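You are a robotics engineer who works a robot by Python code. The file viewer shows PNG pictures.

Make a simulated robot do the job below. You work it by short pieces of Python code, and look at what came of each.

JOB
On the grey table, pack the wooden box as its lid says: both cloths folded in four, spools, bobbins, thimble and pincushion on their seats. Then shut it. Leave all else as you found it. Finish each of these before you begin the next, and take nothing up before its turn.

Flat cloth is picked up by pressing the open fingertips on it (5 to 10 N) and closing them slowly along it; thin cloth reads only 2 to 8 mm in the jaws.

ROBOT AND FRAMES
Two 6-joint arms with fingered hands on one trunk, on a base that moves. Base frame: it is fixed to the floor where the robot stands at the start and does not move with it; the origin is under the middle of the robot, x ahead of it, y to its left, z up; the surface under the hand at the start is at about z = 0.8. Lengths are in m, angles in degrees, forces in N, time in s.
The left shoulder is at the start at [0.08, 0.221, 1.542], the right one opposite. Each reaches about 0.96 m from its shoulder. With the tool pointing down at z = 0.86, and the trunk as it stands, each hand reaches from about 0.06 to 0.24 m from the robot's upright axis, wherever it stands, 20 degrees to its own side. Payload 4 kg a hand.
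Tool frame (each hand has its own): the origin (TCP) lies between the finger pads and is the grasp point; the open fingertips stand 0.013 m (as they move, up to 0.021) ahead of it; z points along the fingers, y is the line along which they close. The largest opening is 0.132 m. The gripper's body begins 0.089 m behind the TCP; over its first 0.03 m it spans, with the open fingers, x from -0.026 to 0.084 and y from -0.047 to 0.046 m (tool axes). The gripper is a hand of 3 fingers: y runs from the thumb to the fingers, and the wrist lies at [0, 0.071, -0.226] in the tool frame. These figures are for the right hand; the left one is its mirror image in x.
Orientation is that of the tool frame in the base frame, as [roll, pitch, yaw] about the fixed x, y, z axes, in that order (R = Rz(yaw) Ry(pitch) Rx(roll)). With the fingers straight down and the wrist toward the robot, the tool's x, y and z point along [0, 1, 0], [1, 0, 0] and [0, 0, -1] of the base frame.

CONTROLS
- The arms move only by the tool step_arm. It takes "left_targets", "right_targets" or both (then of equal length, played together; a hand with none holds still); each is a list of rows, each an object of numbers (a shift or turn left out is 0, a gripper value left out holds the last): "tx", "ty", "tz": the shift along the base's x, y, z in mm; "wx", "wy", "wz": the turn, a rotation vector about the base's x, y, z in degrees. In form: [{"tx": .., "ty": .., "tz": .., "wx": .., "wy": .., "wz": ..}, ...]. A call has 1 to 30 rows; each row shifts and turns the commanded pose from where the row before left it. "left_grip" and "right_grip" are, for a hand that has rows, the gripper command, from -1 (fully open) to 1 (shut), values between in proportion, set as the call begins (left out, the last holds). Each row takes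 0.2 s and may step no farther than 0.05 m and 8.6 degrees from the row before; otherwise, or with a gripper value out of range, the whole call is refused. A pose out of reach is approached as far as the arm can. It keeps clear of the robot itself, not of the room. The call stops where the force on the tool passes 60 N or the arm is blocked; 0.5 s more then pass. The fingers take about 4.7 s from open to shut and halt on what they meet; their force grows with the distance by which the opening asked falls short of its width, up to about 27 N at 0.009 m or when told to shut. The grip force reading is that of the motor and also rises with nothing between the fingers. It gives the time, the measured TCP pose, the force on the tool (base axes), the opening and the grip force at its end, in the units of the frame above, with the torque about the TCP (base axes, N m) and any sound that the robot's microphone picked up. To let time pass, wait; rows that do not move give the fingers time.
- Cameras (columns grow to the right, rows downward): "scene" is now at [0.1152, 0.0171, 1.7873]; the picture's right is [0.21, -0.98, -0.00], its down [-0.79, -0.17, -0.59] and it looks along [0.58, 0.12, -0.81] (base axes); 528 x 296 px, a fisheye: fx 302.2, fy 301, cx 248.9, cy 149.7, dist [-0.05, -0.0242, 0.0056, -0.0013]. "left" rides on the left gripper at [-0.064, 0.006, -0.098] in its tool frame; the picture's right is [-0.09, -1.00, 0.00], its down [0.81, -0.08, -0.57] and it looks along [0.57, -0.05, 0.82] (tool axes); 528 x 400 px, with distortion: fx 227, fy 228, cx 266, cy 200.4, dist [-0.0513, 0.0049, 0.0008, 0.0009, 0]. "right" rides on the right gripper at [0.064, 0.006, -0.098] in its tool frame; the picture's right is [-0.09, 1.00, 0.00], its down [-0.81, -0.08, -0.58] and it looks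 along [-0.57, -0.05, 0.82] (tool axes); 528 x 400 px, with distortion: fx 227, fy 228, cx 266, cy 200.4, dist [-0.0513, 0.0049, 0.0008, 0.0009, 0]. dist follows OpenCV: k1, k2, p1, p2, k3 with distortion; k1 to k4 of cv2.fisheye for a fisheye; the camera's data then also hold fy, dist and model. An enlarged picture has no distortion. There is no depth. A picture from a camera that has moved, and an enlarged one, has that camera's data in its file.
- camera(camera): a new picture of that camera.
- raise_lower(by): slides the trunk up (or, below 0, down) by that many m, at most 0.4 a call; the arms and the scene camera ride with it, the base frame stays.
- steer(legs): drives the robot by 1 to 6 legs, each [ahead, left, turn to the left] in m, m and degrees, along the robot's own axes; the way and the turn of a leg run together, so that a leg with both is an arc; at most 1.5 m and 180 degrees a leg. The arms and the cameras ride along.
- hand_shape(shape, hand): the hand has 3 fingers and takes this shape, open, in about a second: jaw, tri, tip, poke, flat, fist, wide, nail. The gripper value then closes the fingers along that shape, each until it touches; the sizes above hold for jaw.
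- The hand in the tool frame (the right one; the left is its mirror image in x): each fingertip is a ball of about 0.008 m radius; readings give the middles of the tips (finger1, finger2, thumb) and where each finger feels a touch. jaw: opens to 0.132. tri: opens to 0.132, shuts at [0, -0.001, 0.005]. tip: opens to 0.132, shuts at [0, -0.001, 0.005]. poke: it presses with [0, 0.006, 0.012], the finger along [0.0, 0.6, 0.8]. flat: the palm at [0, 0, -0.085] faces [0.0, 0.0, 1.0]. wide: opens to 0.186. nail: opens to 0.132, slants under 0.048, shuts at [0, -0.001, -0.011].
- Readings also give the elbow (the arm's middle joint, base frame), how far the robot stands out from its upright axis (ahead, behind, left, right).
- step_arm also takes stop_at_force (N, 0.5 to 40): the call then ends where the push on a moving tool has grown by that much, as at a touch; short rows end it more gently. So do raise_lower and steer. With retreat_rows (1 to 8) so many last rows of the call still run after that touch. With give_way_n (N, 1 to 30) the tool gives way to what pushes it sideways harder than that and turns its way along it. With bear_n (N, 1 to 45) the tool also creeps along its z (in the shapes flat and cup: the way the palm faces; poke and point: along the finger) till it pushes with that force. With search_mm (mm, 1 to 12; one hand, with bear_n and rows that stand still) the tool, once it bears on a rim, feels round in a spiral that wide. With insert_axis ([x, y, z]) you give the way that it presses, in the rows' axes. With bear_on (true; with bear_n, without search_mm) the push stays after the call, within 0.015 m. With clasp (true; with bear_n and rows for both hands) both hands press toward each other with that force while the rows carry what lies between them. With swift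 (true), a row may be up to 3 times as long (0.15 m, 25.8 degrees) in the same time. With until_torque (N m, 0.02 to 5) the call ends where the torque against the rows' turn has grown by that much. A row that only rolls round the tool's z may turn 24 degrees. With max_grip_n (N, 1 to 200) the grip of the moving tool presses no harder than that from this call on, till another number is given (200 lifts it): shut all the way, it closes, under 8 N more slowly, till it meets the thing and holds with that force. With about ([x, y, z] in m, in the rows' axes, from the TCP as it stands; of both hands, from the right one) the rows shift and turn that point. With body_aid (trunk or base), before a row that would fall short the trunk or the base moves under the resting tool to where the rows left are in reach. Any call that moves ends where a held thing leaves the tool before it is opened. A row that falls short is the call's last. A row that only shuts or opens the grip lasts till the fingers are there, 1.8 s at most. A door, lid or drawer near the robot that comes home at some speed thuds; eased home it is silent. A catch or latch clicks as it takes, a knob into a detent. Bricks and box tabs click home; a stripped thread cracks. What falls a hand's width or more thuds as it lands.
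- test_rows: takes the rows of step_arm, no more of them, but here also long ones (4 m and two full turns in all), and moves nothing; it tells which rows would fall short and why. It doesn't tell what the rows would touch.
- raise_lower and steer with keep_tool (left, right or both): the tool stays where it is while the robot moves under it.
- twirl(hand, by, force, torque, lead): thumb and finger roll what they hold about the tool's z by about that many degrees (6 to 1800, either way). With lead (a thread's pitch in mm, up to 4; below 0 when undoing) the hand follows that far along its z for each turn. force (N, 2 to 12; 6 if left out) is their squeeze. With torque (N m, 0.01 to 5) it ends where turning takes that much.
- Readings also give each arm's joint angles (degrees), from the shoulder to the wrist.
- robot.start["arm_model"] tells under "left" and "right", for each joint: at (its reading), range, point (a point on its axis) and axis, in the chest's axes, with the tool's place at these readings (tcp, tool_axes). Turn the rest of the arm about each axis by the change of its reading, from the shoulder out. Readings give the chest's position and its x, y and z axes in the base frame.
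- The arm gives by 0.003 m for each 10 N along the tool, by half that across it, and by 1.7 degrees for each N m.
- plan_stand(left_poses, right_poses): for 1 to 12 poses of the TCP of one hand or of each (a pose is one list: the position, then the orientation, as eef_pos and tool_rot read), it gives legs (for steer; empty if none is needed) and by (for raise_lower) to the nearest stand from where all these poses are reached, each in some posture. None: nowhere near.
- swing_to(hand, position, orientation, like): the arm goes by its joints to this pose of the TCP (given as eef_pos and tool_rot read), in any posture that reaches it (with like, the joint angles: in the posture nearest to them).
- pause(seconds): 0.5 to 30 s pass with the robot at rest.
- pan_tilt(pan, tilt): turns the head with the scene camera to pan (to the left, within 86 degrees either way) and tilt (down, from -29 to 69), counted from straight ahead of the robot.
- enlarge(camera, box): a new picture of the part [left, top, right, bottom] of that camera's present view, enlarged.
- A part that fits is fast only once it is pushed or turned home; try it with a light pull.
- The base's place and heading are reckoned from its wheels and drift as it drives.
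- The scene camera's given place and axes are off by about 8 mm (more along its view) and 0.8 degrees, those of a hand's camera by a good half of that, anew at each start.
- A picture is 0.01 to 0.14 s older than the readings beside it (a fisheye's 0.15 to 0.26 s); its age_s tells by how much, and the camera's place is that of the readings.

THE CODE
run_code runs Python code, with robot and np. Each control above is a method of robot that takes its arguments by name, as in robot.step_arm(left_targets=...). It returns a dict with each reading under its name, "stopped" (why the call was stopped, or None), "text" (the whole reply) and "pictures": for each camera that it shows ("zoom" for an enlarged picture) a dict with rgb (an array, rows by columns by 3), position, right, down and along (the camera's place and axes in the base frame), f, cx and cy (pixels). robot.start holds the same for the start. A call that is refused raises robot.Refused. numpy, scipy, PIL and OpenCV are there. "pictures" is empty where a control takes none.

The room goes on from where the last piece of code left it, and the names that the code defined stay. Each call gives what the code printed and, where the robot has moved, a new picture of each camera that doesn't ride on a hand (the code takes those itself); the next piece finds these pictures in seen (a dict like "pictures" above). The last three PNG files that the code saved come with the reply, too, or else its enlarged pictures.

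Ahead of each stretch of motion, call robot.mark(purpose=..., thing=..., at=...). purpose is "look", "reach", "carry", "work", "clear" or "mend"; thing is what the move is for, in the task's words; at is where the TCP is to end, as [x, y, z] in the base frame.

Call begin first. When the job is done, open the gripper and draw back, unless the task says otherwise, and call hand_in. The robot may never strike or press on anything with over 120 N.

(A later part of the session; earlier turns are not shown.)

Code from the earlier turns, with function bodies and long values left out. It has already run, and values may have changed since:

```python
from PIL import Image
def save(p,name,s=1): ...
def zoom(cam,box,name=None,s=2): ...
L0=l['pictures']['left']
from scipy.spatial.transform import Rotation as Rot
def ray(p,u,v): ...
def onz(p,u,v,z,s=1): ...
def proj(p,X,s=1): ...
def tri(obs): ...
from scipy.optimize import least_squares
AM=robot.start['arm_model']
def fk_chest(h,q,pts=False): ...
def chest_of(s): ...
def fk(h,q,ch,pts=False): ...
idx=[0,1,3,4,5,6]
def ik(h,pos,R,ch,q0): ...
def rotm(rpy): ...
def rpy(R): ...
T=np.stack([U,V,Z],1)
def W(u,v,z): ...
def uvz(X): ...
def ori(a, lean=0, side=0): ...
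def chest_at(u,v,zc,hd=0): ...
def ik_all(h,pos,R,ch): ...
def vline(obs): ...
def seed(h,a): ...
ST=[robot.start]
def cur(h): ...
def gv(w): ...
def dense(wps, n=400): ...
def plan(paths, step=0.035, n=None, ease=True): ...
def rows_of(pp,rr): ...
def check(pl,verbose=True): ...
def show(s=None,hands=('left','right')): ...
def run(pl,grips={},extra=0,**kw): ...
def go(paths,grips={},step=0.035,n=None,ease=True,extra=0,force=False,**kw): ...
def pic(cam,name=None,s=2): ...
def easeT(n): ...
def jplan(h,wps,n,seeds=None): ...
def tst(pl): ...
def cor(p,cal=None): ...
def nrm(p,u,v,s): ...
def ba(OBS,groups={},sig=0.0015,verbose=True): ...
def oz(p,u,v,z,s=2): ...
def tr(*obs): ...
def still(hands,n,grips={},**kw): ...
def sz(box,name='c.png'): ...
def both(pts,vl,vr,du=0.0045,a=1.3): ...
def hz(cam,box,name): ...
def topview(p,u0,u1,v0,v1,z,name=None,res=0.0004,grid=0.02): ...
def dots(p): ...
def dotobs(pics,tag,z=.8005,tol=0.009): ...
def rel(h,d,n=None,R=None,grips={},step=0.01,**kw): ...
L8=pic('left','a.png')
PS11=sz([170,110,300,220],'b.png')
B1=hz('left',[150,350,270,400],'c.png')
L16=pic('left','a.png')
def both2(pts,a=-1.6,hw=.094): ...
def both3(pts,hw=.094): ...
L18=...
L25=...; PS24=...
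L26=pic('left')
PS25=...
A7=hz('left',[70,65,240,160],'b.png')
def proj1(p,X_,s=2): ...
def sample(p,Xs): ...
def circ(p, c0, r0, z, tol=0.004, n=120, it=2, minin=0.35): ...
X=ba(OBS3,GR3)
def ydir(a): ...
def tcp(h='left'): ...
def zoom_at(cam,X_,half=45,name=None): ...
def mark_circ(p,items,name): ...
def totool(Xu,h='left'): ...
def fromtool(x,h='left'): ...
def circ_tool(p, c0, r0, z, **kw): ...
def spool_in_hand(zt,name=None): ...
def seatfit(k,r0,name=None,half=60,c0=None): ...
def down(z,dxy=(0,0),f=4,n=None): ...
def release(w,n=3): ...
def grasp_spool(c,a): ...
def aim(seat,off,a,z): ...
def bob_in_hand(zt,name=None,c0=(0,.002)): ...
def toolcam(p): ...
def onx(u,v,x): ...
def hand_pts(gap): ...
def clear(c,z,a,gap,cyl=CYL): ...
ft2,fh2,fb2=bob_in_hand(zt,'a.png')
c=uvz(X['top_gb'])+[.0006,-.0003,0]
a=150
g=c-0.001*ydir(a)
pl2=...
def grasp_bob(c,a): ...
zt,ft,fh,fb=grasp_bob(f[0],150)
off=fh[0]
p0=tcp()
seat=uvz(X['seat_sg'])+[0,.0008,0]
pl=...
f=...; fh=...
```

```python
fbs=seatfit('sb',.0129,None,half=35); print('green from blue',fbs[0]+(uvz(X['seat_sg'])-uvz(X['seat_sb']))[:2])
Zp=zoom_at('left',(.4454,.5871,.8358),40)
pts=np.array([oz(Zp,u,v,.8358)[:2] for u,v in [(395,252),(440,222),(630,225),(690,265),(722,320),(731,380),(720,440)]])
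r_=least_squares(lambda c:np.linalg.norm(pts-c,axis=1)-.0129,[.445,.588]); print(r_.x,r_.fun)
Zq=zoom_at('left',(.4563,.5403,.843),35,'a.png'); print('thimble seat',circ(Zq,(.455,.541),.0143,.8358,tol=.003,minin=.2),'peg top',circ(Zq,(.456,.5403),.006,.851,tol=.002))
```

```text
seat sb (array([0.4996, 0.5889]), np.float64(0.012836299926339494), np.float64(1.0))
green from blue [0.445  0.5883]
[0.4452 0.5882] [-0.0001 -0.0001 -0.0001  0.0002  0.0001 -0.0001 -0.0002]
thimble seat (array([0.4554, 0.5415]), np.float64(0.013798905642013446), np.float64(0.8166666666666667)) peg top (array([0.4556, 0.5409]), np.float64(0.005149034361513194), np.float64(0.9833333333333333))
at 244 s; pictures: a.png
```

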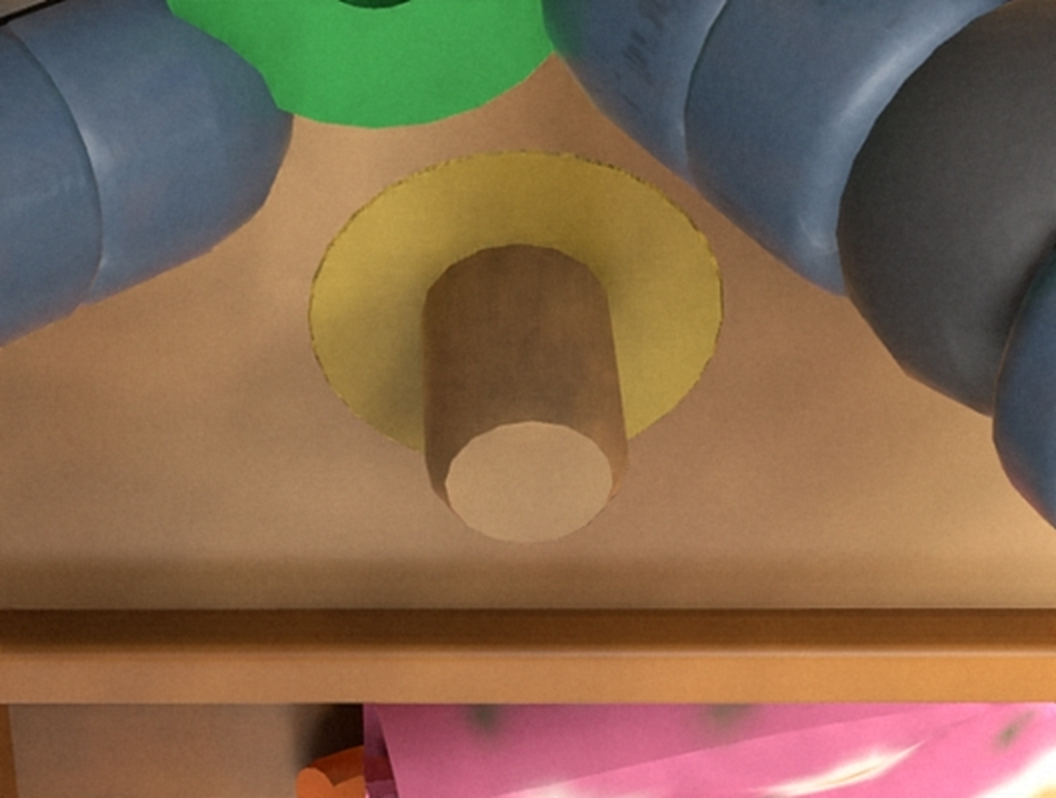

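```python
s=down(.8520,(0,-.0003),f=3,n=5)
ft2,fh2,fb2=bob_in_hand(zt,'a.png'); print('bobbin',fromtool((*fh2[0],zt+.0112)))
print('blue hole',oz(B1,322,589,.811),oz(L18,33,364,.811),oz(L16,381,751,.811),tr((B1,322,589),(L18,30,365)))
print('lid bottom back R',tr((L26,420,135),(L25,529,143),(PS24,963,52)))
print('lid bottom front R',tr((L26,414,232),(L25,524,213),(PS24,905,205)))
print('lid top front R',tr((L25,299,172),(PS25,755,163)),'top back R',tr((L25,299,42),(PS25,790,85)))
print('lid top front L',tr((L25,53,143),(PS25,158,55)))
print('handle posts',tr((L25,160,102),(PS25,533,72)))
```

```text
t 245.5 stopped: None
left uvz [0.4474 0.5885 0.8517] a 175.9 zaxis [ 0. -0. -1.] F [ 0.9 -0.3  0.1] gap 0.014 gf 7.4 q [ 63.   1.   0. 100.  37. -85. 115.]
left_touch [[-0.0075, 0.009, 0.0044], [0.0071, 0.0092, 0.0049], [-0.0006, -0.0075, 0.0036]]
top (array([0.0001, 0.002 ]), np.float64(0.010305037378876147), np.float64(0.5333333333333333)) 
hole (array([0.0001, 0.0021]), np.float64(0.003283713745890893), np.float64(0.7416666666666667)) 
bottom (array([0.0004, 0.0016]), np.float64(0.009464734484049634), np.float64(0.38333333333333336))
bobbin [0.4453 0.5885 0.8373]
blue hole [0.6436 0.3817 0.811 ] [0.6416 0.377  0.811 ] [0.6445 0.3828 0.811 ] (array([0.6423, 0.3773, 0.8121]), array([0.3, 0.3]))
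lid bottom back R (array([0.6513, 0.3423, 0.8333]), array([0.6, 0.6, 0.4]))
lid bottom front R (array([0.6017, 0.3396, 0.8418]), array([0.9, 1.7, 1.4]))
lid top front R (array([0.6327, 0.3427, 1.0247]), array([2.2, 2.2])) top back R (array([0.6831, 0.3416, 1.0198]), array([0., 0.]))
lid top front L (array([0.6285, 0.6613, 1.0249]), array([3.4, 3.4]))
handle posts (array([0.6598, 0.47  , 1.0226]), array([0.4, 0.4]))
at 246 s; pictures: scene, a.png
```

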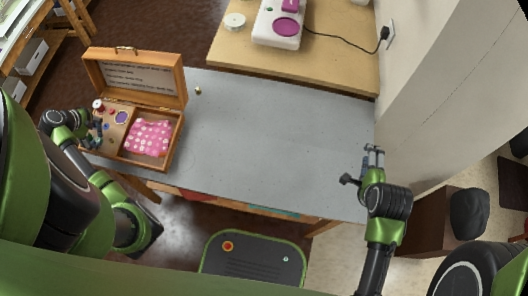

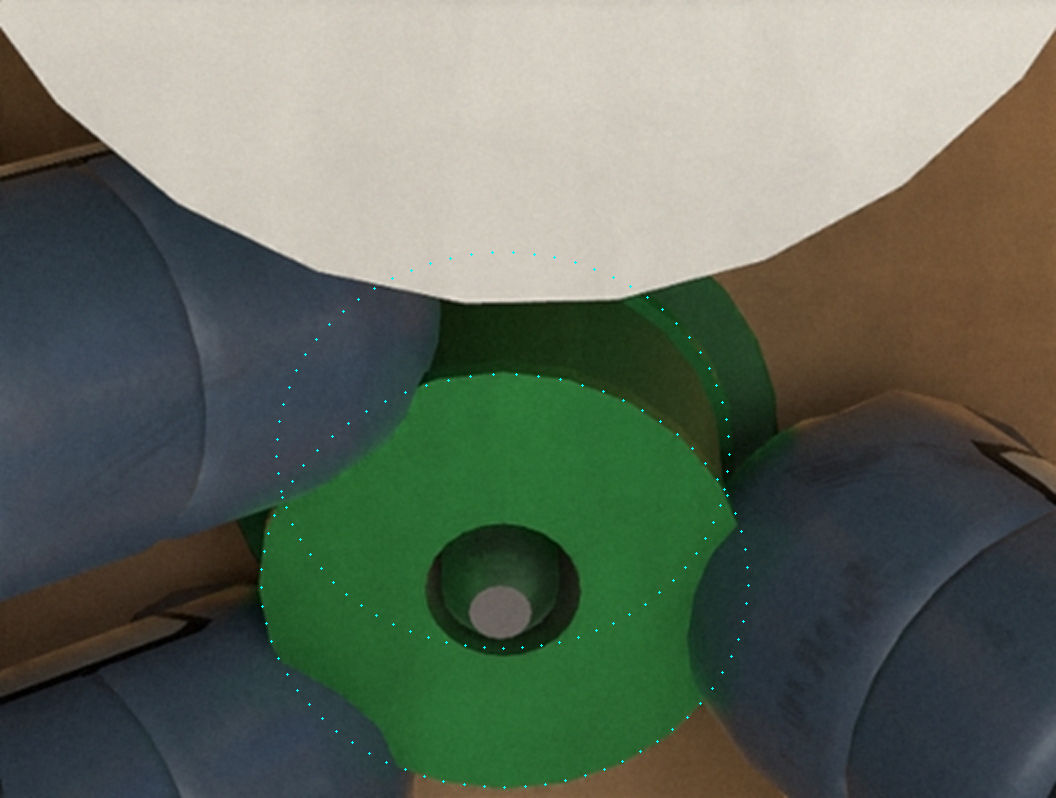

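```python
JO={.0138:[(421,320),(297,396),(811,479),(657,412)],.0185:[(401,319),(281,397),(816,483),(660,415)],.0338:[(369,320),(245,401),(843,492),(690,420)],.0455:[(344,319),(221,403),(865,497),(708,425)],.1115:[(225,324),(140,423),(921,521),(808,428)],.132:[(209,323),(166,416),(892,508),(822,435)]}
GE={}
for g_,(a,b,c,d) in JO.items():
    fm=onx(*a,-.0215)[1:];fk_=onx(*b,-.0235)[1:];tk=onx(*c,-.0135)[1:];tm=onx(*d,0)[1:]
    ft_=np.array([g_/2+.008,.005]); tt=np.array([-g_/2-.009,.004]); GE[g_]=np.array([ft_,fm,fk_,tt,tm,tk])
    print(g_,'finger',fm,fk_,'len',np.linalg.norm(fm-ft_).round(4),np.linalg.norm(fk_-fm).round(4),'thumb',tm,tk,'len',np.linalg.norm(tm-tt).round(4),np.linalg.norm(tk-tm).round(4))
save(L8,'a.png',2); save(L0,'b.png',2)
Image.fromarray(np.asarray(PS11['rgb']).astype(np.uint8)[200:420,40:330]).resize((1160,880),Image.LANCZOS).save('c.png')
print('pincushion',oz(A7,230,308,.8),oz(A7,195,315,.818), tr((A7,150,310),(L26,228,55)))
print('thimble base',oz(A7,950,530,.8005))
```

```text
0.0138 finger [ 0.0273 -0.0142] [ 0.0389 -0.0452] len 0.0228 0.0332 thumb [-0.0276 -0.0105] [-0.0429 -0.0453] len 0.0187 0.038
0.0185 finger [ 0.0313 -0.0144] [ 0.0411 -0.0457] len 0.0239 0.0329 thumb [-0.0281 -0.0117] [-0.0433 -0.0462] len 0.0185 0.0377
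0.0338 finger [ 0.0374 -0.0158] [ 0.0455 -0.0472] len 0.0242 0.0325 thumb [-0.0352 -0.0129] [-0.0472 -0.048 ] len 0.0193 0.0371
0.0455 finger [ 0.0423 -0.0161] [ 0.0485 -0.0481] len 0.024 0.0326 thumb [-0.0392 -0.0144] [-0.0506 -0.0488] len 0.0198 0.0363
0.1115 finger [ 0.0633 -0.0214] [ 0.0565 -0.0534] len 0.0264 0.0327 thumb [-0.0654 -0.0129] [-0.0574 -0.0535] len 0.0169 0.0414
0.132 finger [ 0.0664 -0.0214] [ 0.0541 -0.0517] len 0.0275 0.0326 thumb [-0.0677 -0.0153] [-0.054 -0.051] len 0.0206 0.0382
pincushion [0.6843 0.5559 0.8   ] [0.6896 0.5364 0.818 ] (array([0.6933, 0.5312, 0.8291]), array([0.3, 0.3]))
thimble base [0.7016 0.3282 0.8005]
at 246 s; pictures: a.png, b.png, c.png
```

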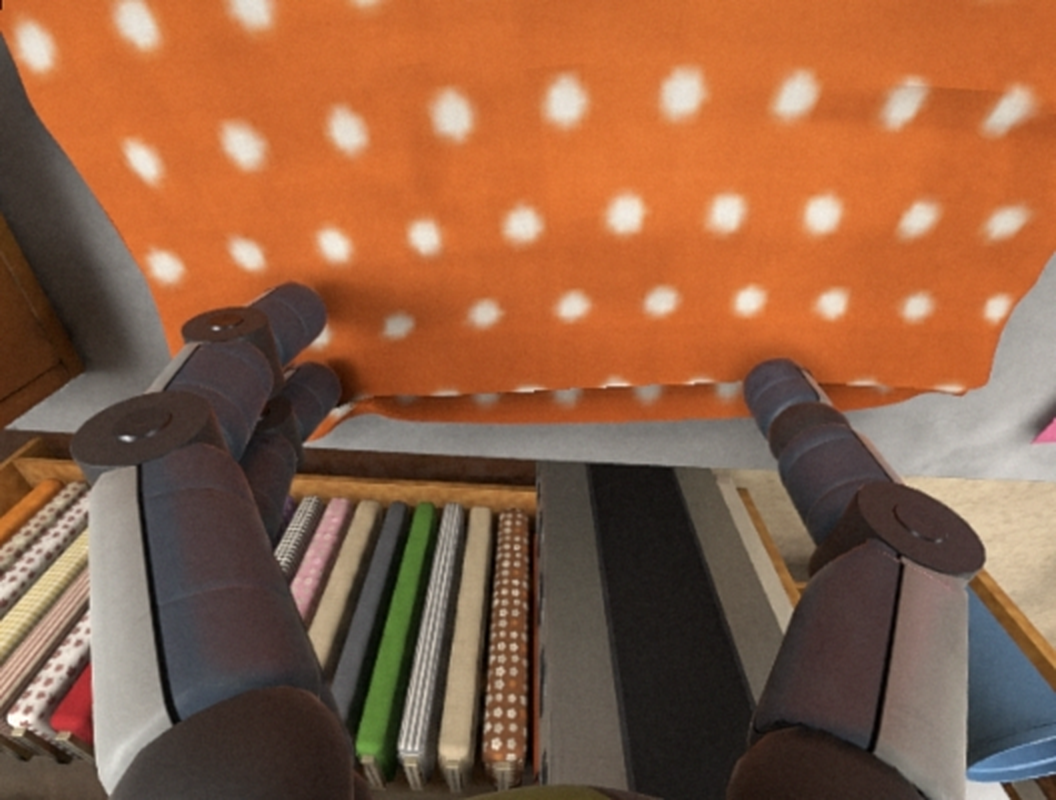

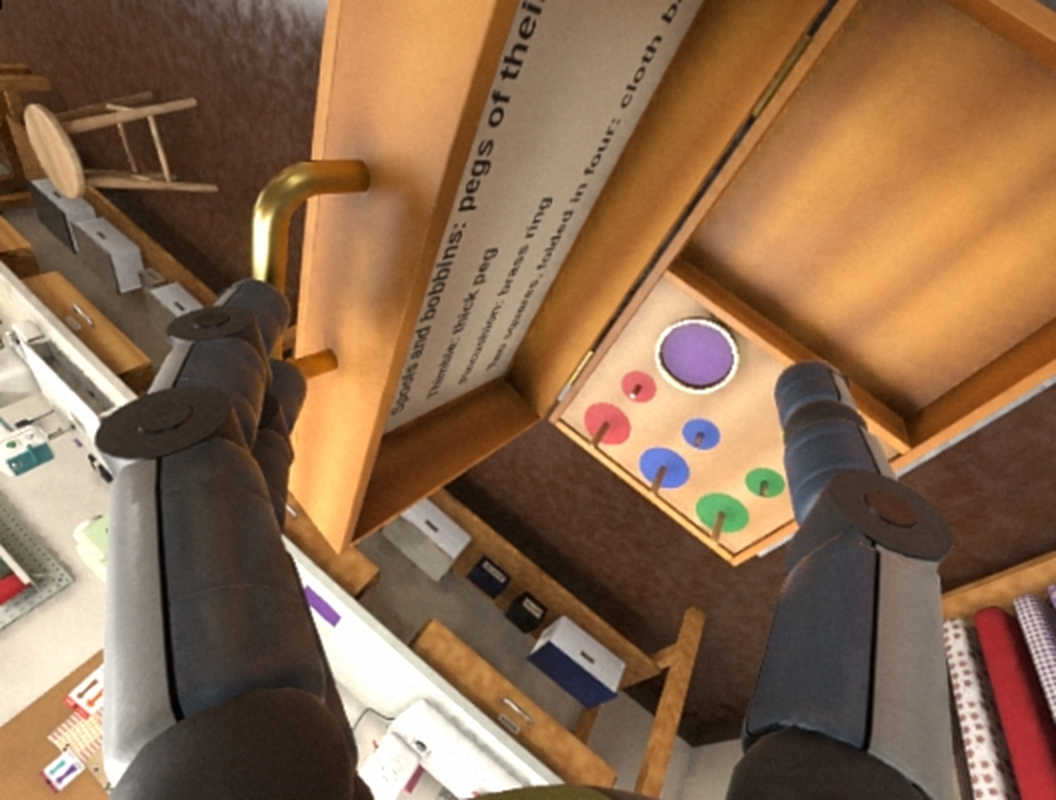

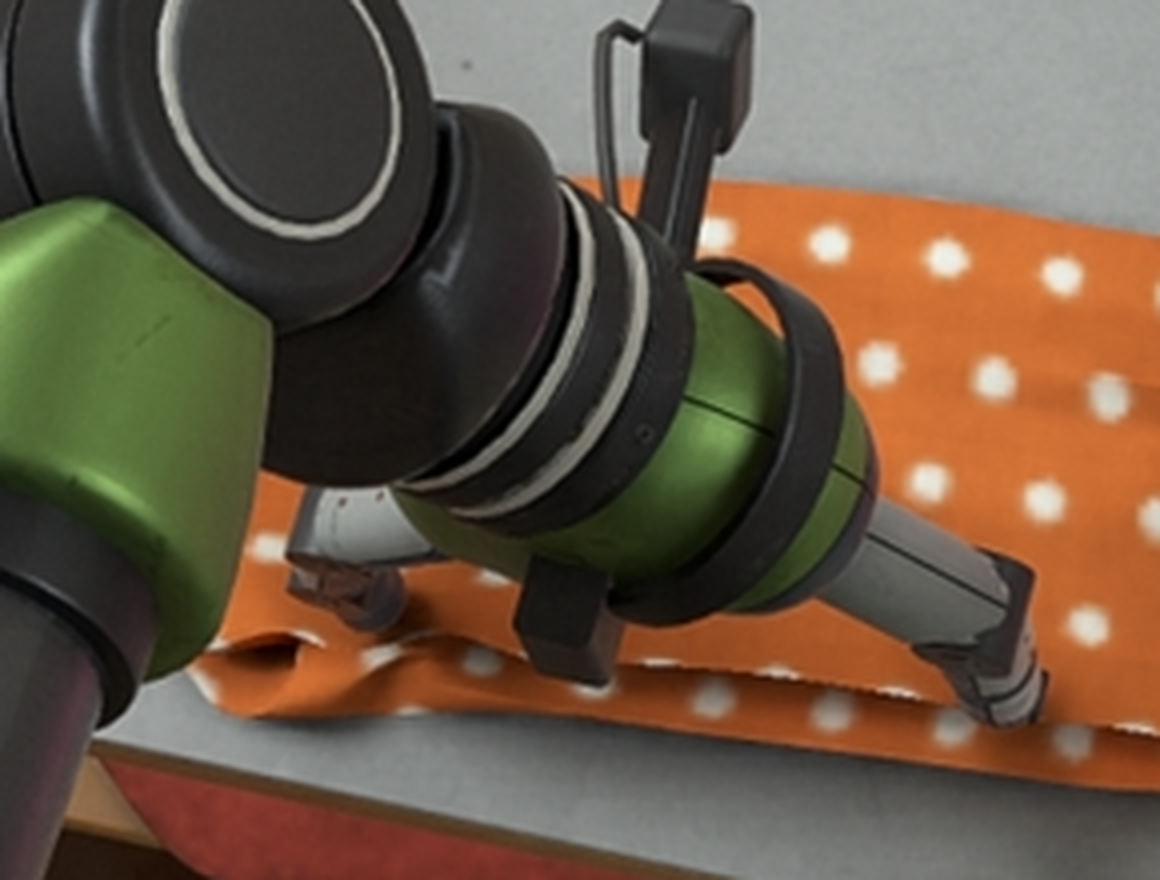

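```python
robot.mark(purpose='clear', thing='green bobbin', at=list(W(0.4474,0.5885,0.89)))
release(.021,2)
rel('left',[0,0,0.04],n=3)
show()
pic('left','l.png')
```

```text
t 246.8 stopped: None
left uvz [0.4474 0.5888 0.8519] a 175.9 zaxis [ 0. -0. -1.] F [0.8 0.3 0.4] gap 0.0215 gf 0.0 q [ 63.   1.   0. 100.  37. -85. 115.]
t 248.0 stopped: None
left uvz [0.4475 0.5883 0.8917] a 175.9 zaxis [ 0. -0. -1.] F [ 0.   0.2 -1.4] gap 0.022 gf 0.1 q [ 63.   2.   0. 106.  36. -90. 118.]
t 248.0 stopped: None
left uvz [0.4475 0.5883 0.8917] a 175.9 zaxis [ 0. -0. -1.] F [ 0.   0.2 -1.4] gap 0.022 gf 0.1 q [ 63.   2.   0. 106.  36. -90. 118.]
right uvz [ 0.5443 -0.1957  0.9403] a -0.1 zaxis [ 0.883 -0.002 -0.469] F [ 0.5 -0.1  0.1] gap 0.0173 gf 0.1 q [  0. -32.   0. 133.   0. -78.   0.]
at 248 s; pictures: scene, l.png
```

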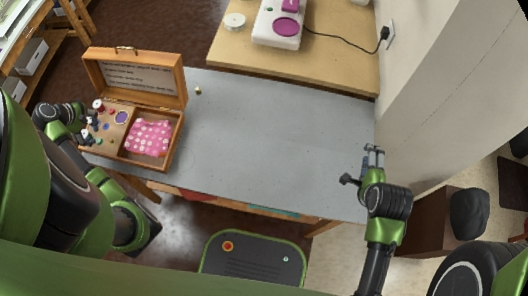

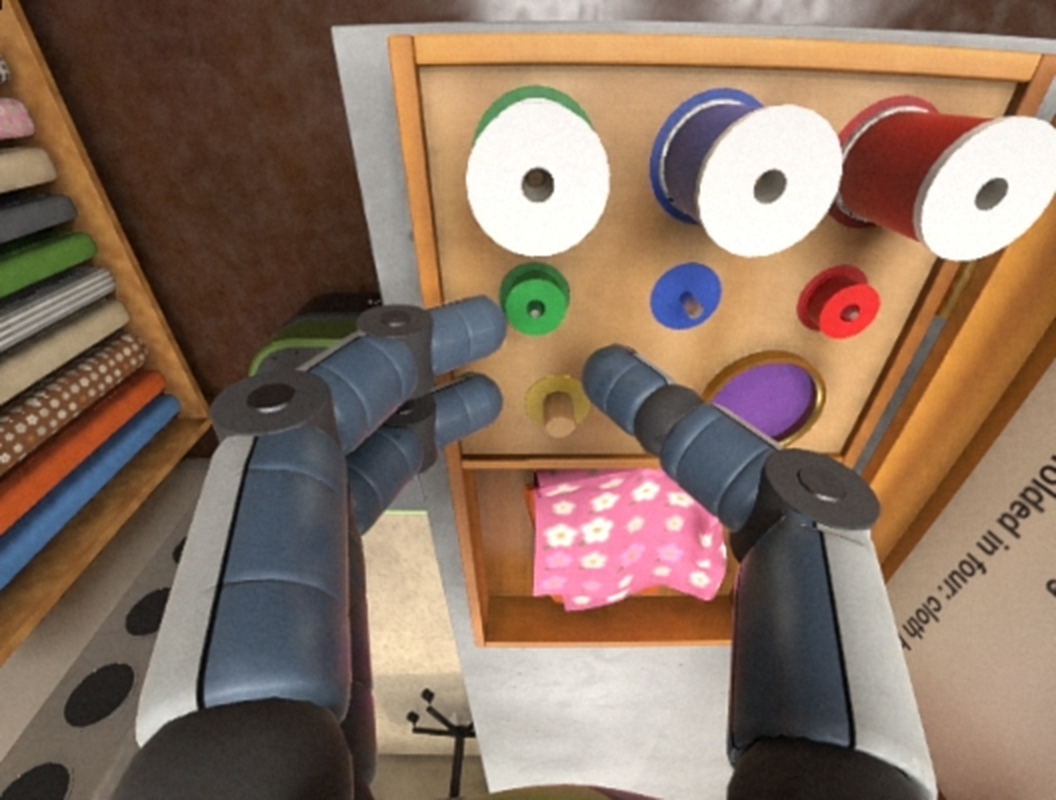

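```python
S0=pic('scene','s.png')
Za=sz([140,20,300,130],'a.png')
Zb=sz([0,0,160,140],'b.png')
```

```text
at 248 s; pictures: s.png, a.png, b.png
```

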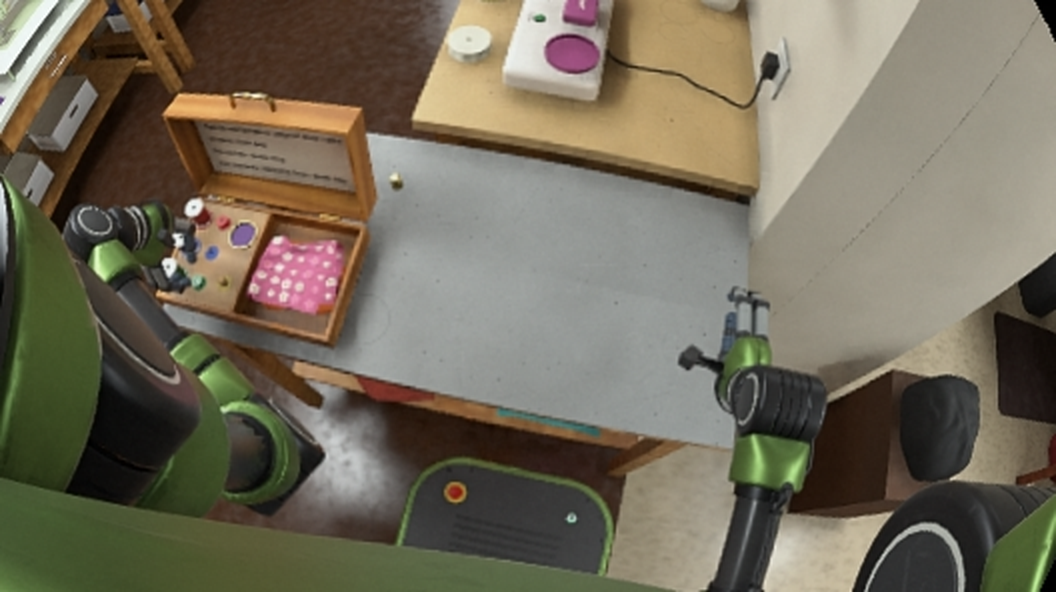

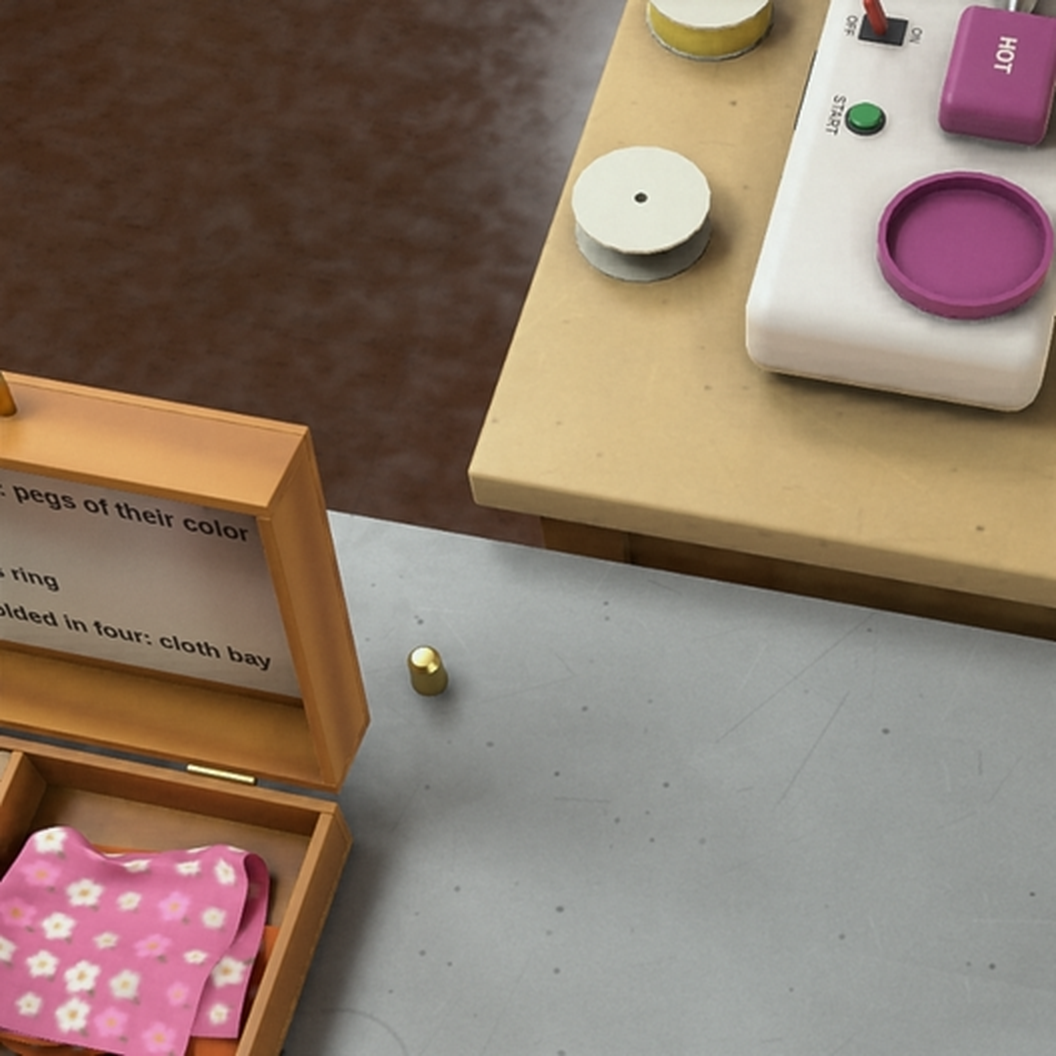

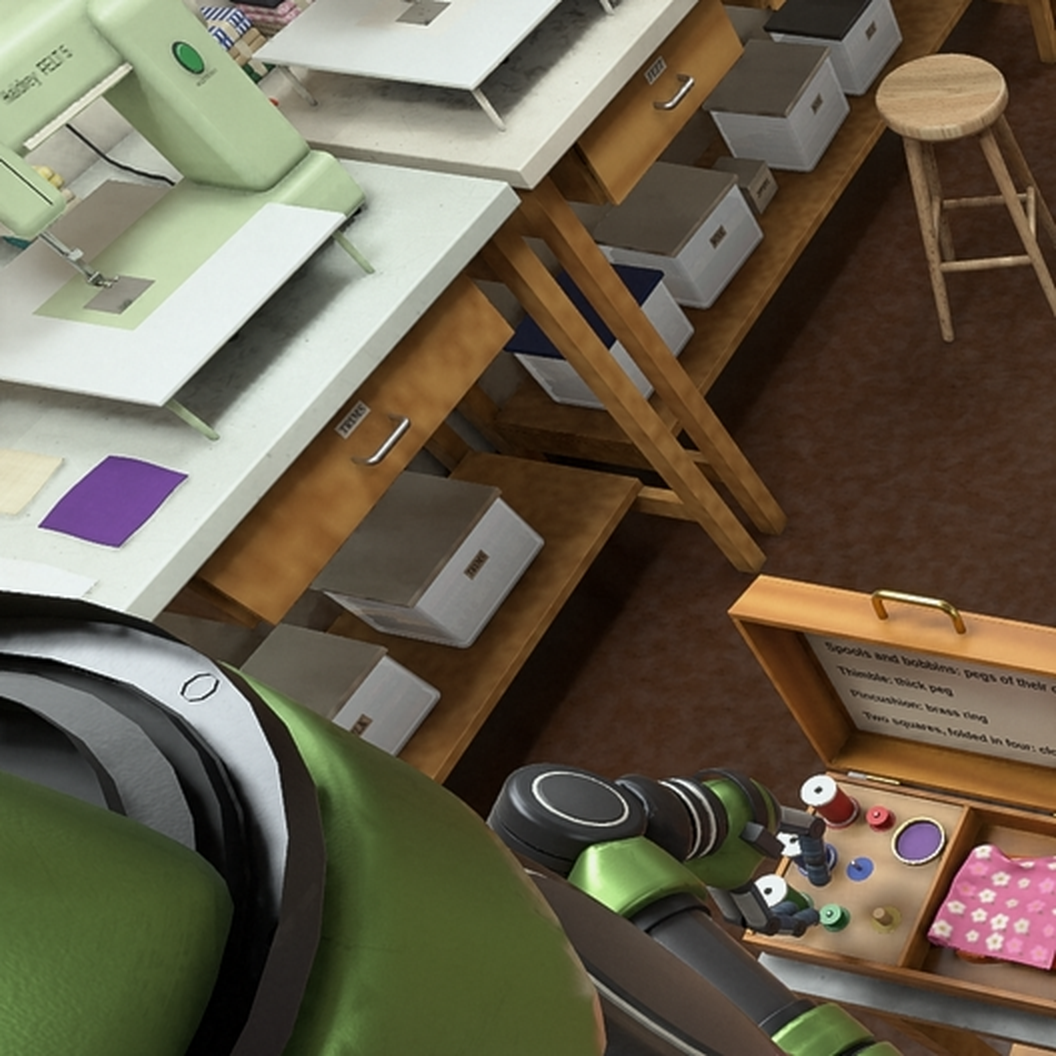

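```python
print(Zb['rgb'].shape, Za['rgb'].shape)
sb=1056/Zb['rgb'].shape[1]
for nm,(x,y,z) in {'leg':(750,570,0),'leg2':(775,532,0),'stool':(948,340,0),'top corner .9':(520,195,.9),'top corner .8':(520,195,.8),'top near .9':(150,615,.9),'top near .8':(150,615,.8),'shelf .2':(640,485,.2),'shelf near':(440,785,.2)}.items():
    print(nm,np.round(oz(Zb,x,y,z,sb),3))
sa=1056/Za['rgb'].shape[1]
for z in (.8,.85,.9): print('corner',z,np.round(oz(Za,470,472,z,sa),3), 'reel',np.round(oz(Za,640,198,z+.03,sa),3))
print('back edge',oz(Za,330,510,.8005,sa),oz(Za,1050,636,.8005,sa))
ch=chest_of(ST[-1]); q=np.array(ST[-1]['left_joint angles'])
r=fk('left',q,ch,True); print([np.round(uvz(x),3) for x in r[2]], uvz(ST[-1]['left_elbow']))
print([np.round(r[1].T@(x-r[0]),3) for x in r[2]])
```

```text
(528, 528, 3) (528, 528, 3)
leg [1.451 1.736 0.   ]
leg2 [1.571 1.732 0.   ]
stool [2.287 1.587 0.   ]
top corner .9 [1.28  1.383 0.9  ]
top corner .8 [1.425 1.567 0.8  ]
top near .9 [0.579 1.372 0.9  ]
top near .8 [0.628 1.555 0.8  ]
shelf .2 [1.462 1.867 0.2  ]
shelf near [0.705 1.85  0.2  ]
corner 0.8 [0.84  0.349 0.8  ] reel [1.034 0.296 0.83 ]
corner 0.85 [0.803 0.33  0.85 ] reel [0.983 0.28  0.88 ]
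corner 0.9 [0.765 0.312 0.9  ] reel [0.932 0.264 0.93 ]
back edge [0.7957 0.4189 0.8005] [0.8056 0.0049 0.8005]
[array([0.196, 0.246, 1.526]), array([0.196, 0.246, 1.422]), array([0.198, 0.25 , 1.31 ]), array([0.22 , 0.292, 1.049]), array([0.272, 0.395, 1.047]), array([0.372, 0.593, 1.118]), array([0.417, 0.59 , 1.065])] [0.2245 0.2914 1.049 ]
[array([ 0.358,  0.22 , -0.634]), array([ 0.358,  0.22 , -0.53 ]), array([ 0.355,  0.218, -0.418]), array([ 0.311,  0.2  , -0.157]), array([ 0.205,  0.156, -0.154]), array([ 0.   ,  0.071, -0.226]), array([ 0.   ,  0.026, -0.172])]
at 248 s; pictures: none, as the robot has not moved
```

```python
GK=sorted(GE)
def ge(gap):
    A=np.array([GE[k] for k in GK]); return np.array([[np.interp(gap,GK,A[:,i,j]) for j in range(2)] for i in range(6)])
def hand_model(gap,h='left',G=None):
    G=ge(gap) if G is None else G; S=[]; tag=[]
    def cap(A,B,ra,rb,n,t):
        for s in np.linspace(0,1,n): S.append((*(np.array(A)*(1-s)+np.array(B)*s),ra*(1-s)+rb*s)); tag.append(t)
    cap((0,*G[3]),(0,*G[4]),.0085,.0100,6,'th'); cap((0,*G[4]),(0,*G[5]),.0100,.0135,7,'th2'); cap((0,*G[5]),(0,-.033,-.10),.0135,.0145,6,'th3')
    for x in (-.012,.012):
        cap((x,*G[0]),(x,*G[1]),.0085,.0105,5,'f'); cap((x,*G[1]),(x,*G[2]),.0105,.0135,5,'f2'); cap((x,*G[2]),(x*1.1,.033,-.10),.0135,.0145,5,'f3')
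    for x in (-.014,0,.014):
        for y in np.linspace(-.033,.033,5):
            for z in (-.103,-.124): S.append((x,y,z,.0155)); tag.append('palm')
    cap((-.066,.006,-.104),(-.08,.006,-.122),.02,.02,3,'cam'); cap((-.07,.006,-.122),(-.02,.006,-.14),.01,.01,5,'cam')
    S.append((.04,0,-.135,.018)); tag.append('box')
    cap((0,.005,-.145),(0,.026,-.172),.04,.04,3,'neck'); cap((0,.026,-.172),(0,.071,-.226),.04,.06,4,'wrist')
    S=np.array(S)
    if h=='right': S[:,0]*=-1
    return S,np.array(tag)
def sd_box(P,lo,hi):
    c=(np.array(lo)+hi)/2; e=(np.array(hi)-lo)/2; d=np.abs(P-c)-e
    return np.linalg.norm(np.maximum(d,0),axis=-1)+np.minimum(d.max(-1),0)
def sd_cyl(P,c,r,z1):
    d=np.stack([np.linalg.norm(P[...,:2]-np.array(c),axis=-1)-r,P[...,2]-z1],-1)
    return np.linalg.norm(np.maximum(d,0),axis=-1)+np.minimum(d.max(-1),0)
LID=dict(o=np.array([.602,.8418]),ang=np.radians(9.8))
def sd_lid(P):
    a=LID['ang']; d=P[...,[0,2]]-LID['o']; e1=np.array([np.cos(a),-np.sin(a)]); e2=np.array([np.sin(a),np.cos(a)])
    Q=np.stack([d@e1,P[...,1],d@e2],-1)
    return np.minimum(sd_box(Q,[0,.341,0],[.050,.663,.190]),sd_box(Q,[.02,.465,.19],[.034,.54,.22]))
OBS={'table':lambda P:sd_box(P,[.379,-.26,.70],[.805,.68,.8005]),'box':lambda P:sd_box(P,[.405,.34,.8],[.600,.665,.84]),'lid':sd_lid,
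     'thimble':lambda P:sd_cyl(P,(.700,.330),.009,.821),'pin':lambda P:sd_cyl(P,(.69,.53),.023,.84),'t2':lambda P:sd_box(P,[.81,-.3,.6],[1.5,.345,.85])}
def clr(pos,Ru,S,tag,obs=None,skip=()):
    P=pos+S[:,:3]@Ru.T; best=(9,None,None)
    for k,f in OBS.items():
        if obs and k not in obs: continue
        d=f(P)-S[:,3]
        for (o,t) in skip:
            if o==k: d=np.where(tag==t,9,d)
        i=d.argmin()
        if d[i]<best[0]: best=(round(float(d[i]),4),k,str(tag[i]))
    return best
def Rpose(hd,slope,roll):
    # tool z heading hd (table frame), slope below horizontal; roll 0: tool x down side (left camera up), y to the left of z
    z=np.array([np.cos(np.radians(hd))*np.cos(np.radians(slope)),np.sin(np.radians(hd))*np.cos(np.radians(slope)),-np.sin(np.radians(slope))])
    y=np.array([-np.sin(np.radians(hd)),np.cos(np.radians(hd)),0]); x=np.cross(y,z)
    return np.stack([x,y,z],1)@Rot.from_euler('z',roll,degrees=True).as_matrix()
print(np.round(Rpose(180,30,0),2))
res=[]
for h in ('left','right'):
  for gap in (.132,.09):
    S,tag=hand_model(gap,h); tip=S[0,:3]
    for hd in range(90,271,10):
      for sl in range(10,61,5):
        for ro in range(-180,180,10):
            Ru=Rpose(hd,sl,ro)
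            if (Ru@(S[19,:3]-tip))[2]<0: continue
            m=(9,)
            for v in (.402,.37,.34,.31):
                c=clr(np.array([.642,v,.8105])-Ru@tip,Ru,S,tag,skip=[('table','th')])
                if c[0]<m[0]: m=c
                if m[0]<.002: break
            if m[0]>=.002: res.append((m[0],h,gap,hd,sl,ro,m[1],m[2]))
res.sort(reverse=True); print(len(res))
for r in res[:25]: print(r)
```

```text
[[ 0.5  -0.   -0.87]
 [-0.   -1.    0.  ]
 [-0.87  0.   -0.5 ]]
203
(0.0052, 'right', 0.09, 150, 30, 30, 'lid', 'th2')
(0.005, 'right', 0.132, 170, 15, 40, 'lid', 'th')
(0.005, 'left', 0.132, 170, 15, 40, 'lid', 'th')
(0.0049, 'right', 0.09, 150, 30, 20, 'lid', 'th2')
(0.0048, 'left', 0.132, 210, 15, 50, 'lid', 'th')
(0.0047, 'left', 0.132, 240, 10, 40, 'lid', 'th2')
(0.0047, 'left', 0.132, 170, 25, 10, 'lid', 'th2')
(0.0046, 'left', 0.09, 190, 30, 10, 'thimble', 'th2')
(0.0045, 'right', 0.132, 130, 15, 140, 'lid', 'th2')
(0.0045, 'left', 0.132, 250, 10, 30, 'lid', 'th2')
(0.0044, 'right', 0.09, 180, 35, 30, 'lid', 'th2')
(0.0044, 'right', 0.09, 170, 35, 30, 'lid', 'th2')
(0.0044, 'left', 0.132, 250, 15, 20, 'lid', 'th2')
(0.0044, 'left', 0.132, 240, 15, 30, 'lid', 'th2')
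(0.0044, 'left', 0.132, 200, 20, 40, 'lid', 'th')
(0.0044, 'left', 0.132, 190, 30, 10, 'lid', 'th')
(0.0044, 'left', 0.09, 230, 20, 30, 'lid', 'th2')
(0.0043, 'right', 0.132, 130, 20, 150, 'lid', 'th2')
(0.0043, 'left', 0.132, 230, 20, 30, 'lid', 'th2')
(0.0043, 'left', 0.132, 180, 25, 20, 'lid', 'th')
(0.0043, 'left', 0.09, 220, 25, 30, 'lid', 'th2')
(0.0043, 'left', 0.09, 190, 30, 20, 'thimble', 'th2')
(0.0042, 'right', 0.132, 190, 20, 40, 'lid', 'th')
(0.0042, 'right', 0.09, 190, 30, 30, 'thimble', 'th2')
(0.0042, 'left', 0.132, 240, 20, 20, 'lid', 'th2')
at 248 s; pictures: none, as the robot has not moved
```

```python
import time
def arm_clr(h,q,ch):
    p_,R_,pts=fk(h,q,ch,True); pts=[uvz(x) for x in pts]; S=[]
    for A,B,ra,rb in ((pts[1],pts[3],.07,.065),(pts[3],pts[4],.075,.06),(pts[4],pts[5],.05,.05)):
        for s in np.linspace(0,1,8): S.append((*(A*(1-s)+B*s),ra*(1-s)+rb*s))
    S=np.array(S); return min((round(float((f(S[:,:3])-S[:,3]).min()),3),k) for k,f in OBS.items())
def margin(h,q):
    rg=np.array(AM[h]['range'])[idx]; x=np.array(q)[idx]; return float(np.minimum(x-rg[:,0],rg[:,1]-x).min())
def sols(h,pos,Ru,ch):
    out=[]
    for q5,q6,q7 in ((-70,-60,-90),(70,-60,90),(0,-60,0),(-70,60,90),(70,60,-90),(70,-60,-90),(-70,-60,90),(70,60,90),(-70,60,-90)):
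        q,e=ik(h,W(*pos),T@Ru,ch,[0,20,0,70,q5,q6,q7])
        if e<1 and not any(np.abs(q-s).max()<1 for s in out): out.append(q)
    return out
t0=time.time()
cands=[('left',.132,170,25,10),('left',.132,190,30,10),('left',.132,180,25,20),('left',.09,220,25,30),('right',.09,150,30,30),('right',.132,130,20,150)]
print([r for r in res if r[3]<=140])
stands={'now':(.1238*np.cos(np.radians(22.2))+.0228*np.sin(np.radians(22.2)),.026,0),'front-left':(.13,.45,0),'side':(.55,.97,-90),'side2':(.70,.97,-90)}
for h,gap,hd,sl,ro in cands:
    S,tag=hand_model(gap,h); Ru=Rpose(hd,sl,ro); pos=np.array([.642,.402,.8105])-Ru@S[0,:3]
    for nm,(u,v,hh) in stands.items():
        for zc in (1.42,1.25):
            ch=chest_at(u,v,zc,hh); wr=pos+Ru@np.array([0,.071,-.226]); sh=uvz(ch[0]+ch[1]@np.array([.074,.22 if h=='left' else -.22,0]))
            if np.linalg.norm(wr-sh)>.76: continue
            for q in sols(h,pos,Ru,ch): print((h,gap,hd,sl,ro),nm,zc,np.round(q),'m %.0f'%margin(h,q),arm_clr(h,q,ch))
print(time.time()-t0)
```

```text
[(0.0045, 'right', 0.132, 130, 15, 140, 'lid', 'th2'), (0.0043, 'right', 0.132, 130, 20, 150, 'lid', 'th2'), (0.004, 'right', 0.132, 120, 25, 170, 'lid', 'th2'), (0.004, 'right', 0.132, 120, 20, 160, 'thimble', 'th2'), (0.0039, 'right', 0.09, 140, 25, 160, 'lid', 'th2'), (0.0037, 'right', 0.132, 140, 20, 140, 'lid', 'th'), (0.0037, 'right', 0.09, 140, 25, 150, 'thimble', 'th2'), (0.0036, 'right', 0.132, 130, 10, 130, 'thimble', 'th2'), (0.0035, 'right', 0.132, 130, 30, 170, 't2', 'box'), (0.0033, 'right', 0.132, 140, 25, 150, 'lid', 'th'), (0.0032, 'left', 0.132, 140, 10, 20, 'thimble', 'th3'), (0.0031, 'right', 0.132, 130, 25, 160, 't2', 'box'), (0.0031, 'right', 0.132, 120, 10, 130, 'lid', 'th2'), (0.0031, 'right', 0.132, 110, 10, 150, 'thimble', 'th3'),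 (0.003, 'right', 0.132, 120, 15, 150, 'thimble', 'th2'), (0.0029, 'right', 0.132, 130, 15, 130, 'lid', 'cam'), (0.0029, 'right', 0.09, 140, 25, 170, 't2', 'neck'), (0.0028, 'right', 0.132, 120, 15, 140, 'lid', 'th2'), (0.0027, 'right', 0.132, 130, 20, 140, 'lid', 'th2'), (0.0026, 'right', 0.132, 120, 20, 150, 'lid', 'th2'), (0.0026, 'right', 0.132, 110, 15, 160, 't2', 'wrist'), (0.0025, 'right', 0.132, 130, 25, 150, 'lid', 'th2'), (0.0024, 'right', 0.132, 140, 10, 130, 'thimble', 'th2'), (0.0024, 'right', 0.132, 120, 25, 160, 'lid', 'th2'), (0.0024, 'right', 0.132, 110, 20, 160, 'lid', 'th2'), (0.0024, 'right', 0.132, 110, 15, 150, 'lid', 'th2'), (0.0024, 'right', 0.132, 110, 10, 140, 'lid', 'th2'), (0.0023, 'right', 0.132, 140, 15, 140, 't2', 'box'), (0.0023, 'right', 0.132, 130, 30, 160, 'lid', 'th2'), (0.0022, 'right', 0.132, 120, 30, 170, 'lid', 'th2'), (0.0022, 'right', 0.132, 110, 25, 170, 'lid', 'th2'), (0.0022, 'left', 0.132, 140, 15, 10, 'lid', 'th2'), (0.0021, 'right', 0.132, 140, 25, 140, 'lid', 'th'), (0.0021, 'right', 0.132, 130, 35, 170, 'lid', 'th2'), (0.0021, 'right', 0.09, 130, 20, 150, 'thimble', 'th3'), (0.002, 'right', 0.132, 120, 10, 140, 'thimble', 'th2'), (0.002, 'right', 0.09, 130, 25, 150, 'lid', 'th2')]
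('left', 0.09, 220, 25, 30) side 1.42 [ 10.  16.   0.  62.  50. -94. -24.] m 21 (0.061, 'lid')
('left', 0.09, 220, 25, 30) side 1.42 [  10.   16.    0.   62. -130.   94.  156.] m 16 (0.061, 'lid')
('left', 0.09, 220, 25, 30) side 1.25 [  10.   14.    0.   93.   55. -112.    0.] m 3 (0.03, 'table')
('left', 0.09, 220, 25, 30) side2 1.42 [ -9.  15.   0.  63.  53. -80. -12.] m 35 (0.096, 't2')
('left', 0.09, 220, 25, 30) side2 1.42 [  -9.   15.    0.   63. -127.   80.  168.] m 4 (0.096, 't2')
('left', 0.09, 220, 25, 30) side2 1.25 [ -9.  14.   0.  94.  53. -98.  11.] m 17 (0.062, 'table')
('left', 0.09, 220, 25, 30) side2 1.25 [  -9.   14.    0.   94. -127.   98. -169.] m 3 (0.062, 'table')
('right', 0.09, 150, 30, 30) front-left 1.42 [  0.  28.   0.  46.  47. -89. 161.] m 11 (0.066, 'lid')
('right', 0.09, 150, 30, 30) front-left 1.42 [   0.   28.    0.   46. -133.   89.  -19.] m 26 (0.066, 'lid')
('right', 0.09, 150, 30, 30) front-left 1.25 [   0.   24.    0.   81. -129.  109.    5.] m 6 (0.049, 'table')
3.661480188369751
at 248 s; pictures: none, as the robot has not moved
```

```python
def Ry_(a): c,s=np.cos(a),np.sin(a); return np.array([[c,0,s],[0,1,0],[-s,0,c]])
def Rz_(a): c,s=np.cos(a),np.sin(a); return np.array([[c,-s,0],[s,c,0],[0,0,1]])
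_p,_R,_pts=fk_chest('left',np.zeros(7),True)
SH=np.array(_pts[1]); L1v=_pts[3]-_pts[1]; L2v=_pts[5]-_pts[3]; WT=_R.T@(_pts[5]-_p); F0=(_pts[5]-_pts[4])/np.linalg.norm(_pts[5]-_pts[4]); A7=(_pts[6]-_pts[5])/np.linalg.norm(_pts[6]-_pts[5])
print(np.round(L1v,4),np.round(L2v,4),np.round(WT,4),np.round(F0,3),np.round(A7,3),np.round(_R,3))
l1,l2=np.hypot(L1v[0],L1v[2]),np.hypot(L2v[0],L2v[2]); b1,b2=np.arctan2(L1v[2],L1v[0]),np.arctan2(L2v[2],L2v[0]); bf=np.arctan2(F0[2],F0[0])
B0=Ry_(-bf)  # x along the forearm at zero
def aik(pos,Ru,sh,hd):
    # left arm, table frame; sh shoulder point, hd base heading; returns list of (q, elbow, wrist)
    w=pos+Ru@WT; d=w-sh; r=np.hypot(d[0],d[1]); D=np.hypot(r,d[2])
    if D>l1+l2-1e-4 or D<.1: return []
    ph=np.arctan2(d[1],d[0]); el=np.arctan2(d[2],r)
    a1=el-np.arccos((l1*l1+D*D-l2*l2)/(2*l1*D)); e=np.array([l1*np.cos(a1),l1*np.sin(a1)]); a2=np.arctan2(d[2]-e[1],r-e[0])
    q2=a1-b1; q4=a2-b2-q2; Rf=Rz_(ph)@Ry_(-(q2+q4))
    M=B0.T@Rf.T@Ru@_R.T@B0   # = Rx(-q5) Ry(-q6) Rx(-q7)
    out=[]
    for sg in (1,-1):
        b=sg*np.arccos(np.clip(M[0,0],-1,1)); a=np.arctan2(sg*M[1,0],-sg*M[2,0]); c=np.arctan2(sg*M[0,1],sg*M[0,2])
        q=np.degrees([ph,q2,0,q4,-a,-b,-c]); q[0]=(q[0]-hd+180)%360-180
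        out.append((q,sh+np.array([e[0]*np.cos(ph),e[0]*np.sin(ph),e[1]]),w))
    return out
def shoulder(u,v,zc,hd): return np.array([u,v,zc])+Rz_(np.radians(hd))@SH
ch=chest_of(ST[-1]); cu=uvz(ch[0]); p_,R_=cur('left')
print(cu,[np.round(x[0]) for x in aik(uvz(p_),T.T@R_,shoulder(*cu,0.2),0.2)],ST[-1]['left_joint angles'])
L=pic('left')
print('shelf foot',oz(L,208,420,0),'shelf',oz(L,0,660,0),oz(L,130,230,.6), 'table corner',oz(L,333,28,.8005),oz(L,1050,38,.8005))
for s in ST:
    if 'robot x, y, heading' in s: 
        k=tuple(s['robot x, y, heading'])
        if 'last_' not in globals() or k!=last_: print(s['time_s'],k)
        last_=k
```

```text
[ 0.0394  0.0002 -0.3748] [-0.0366  0.0001 -0.3421] [ 0.0001  0.0708 -0.2256] [ 0.004  0.    -1.   ] [ 0.004 -0.    -1.   ] [[-0.     0.763  0.646]
 [ 1.    -0.     0.   ]
 [ 0.     0.646 -0.763]]
[0.1232 0.0257 1.422 ] [array([ 62.,   2.,   0., 105.,  36., -89., 119.]), array([  62.,    2.,    0.,  105., -144.,   89.,  -61.])] [63.0, 2.0, 0.0, 105.9, 36.4, -90.0, 118.5]
shelf foot [-0.4697 -0.1296  0.    ] shelf [-2.3269 -1.7419  0.    ] [0.0959 0.5515 0.6   ] table corner [0.3769 0.6684 0.8005] [0.6229 0.6735 0.8005]
0.0 (0.0021, 0.0, -0.1)
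8.0 (0.1212, -0.0249, -22.0)
13.8 (0.1211, -0.0249, -22.0)
18.8 (0.1212, -0.0249, -22.0)
50.4 (0.1211, -0.0249, -22.0)
54.0 (0.1212, -0.0249, -22.0)
65.1 (0.1211, -0.025, -22.0)
65.9 (0.1212, -0.0249, -22.0)
at 248 s; pictures: none, as the robot has not moved
```

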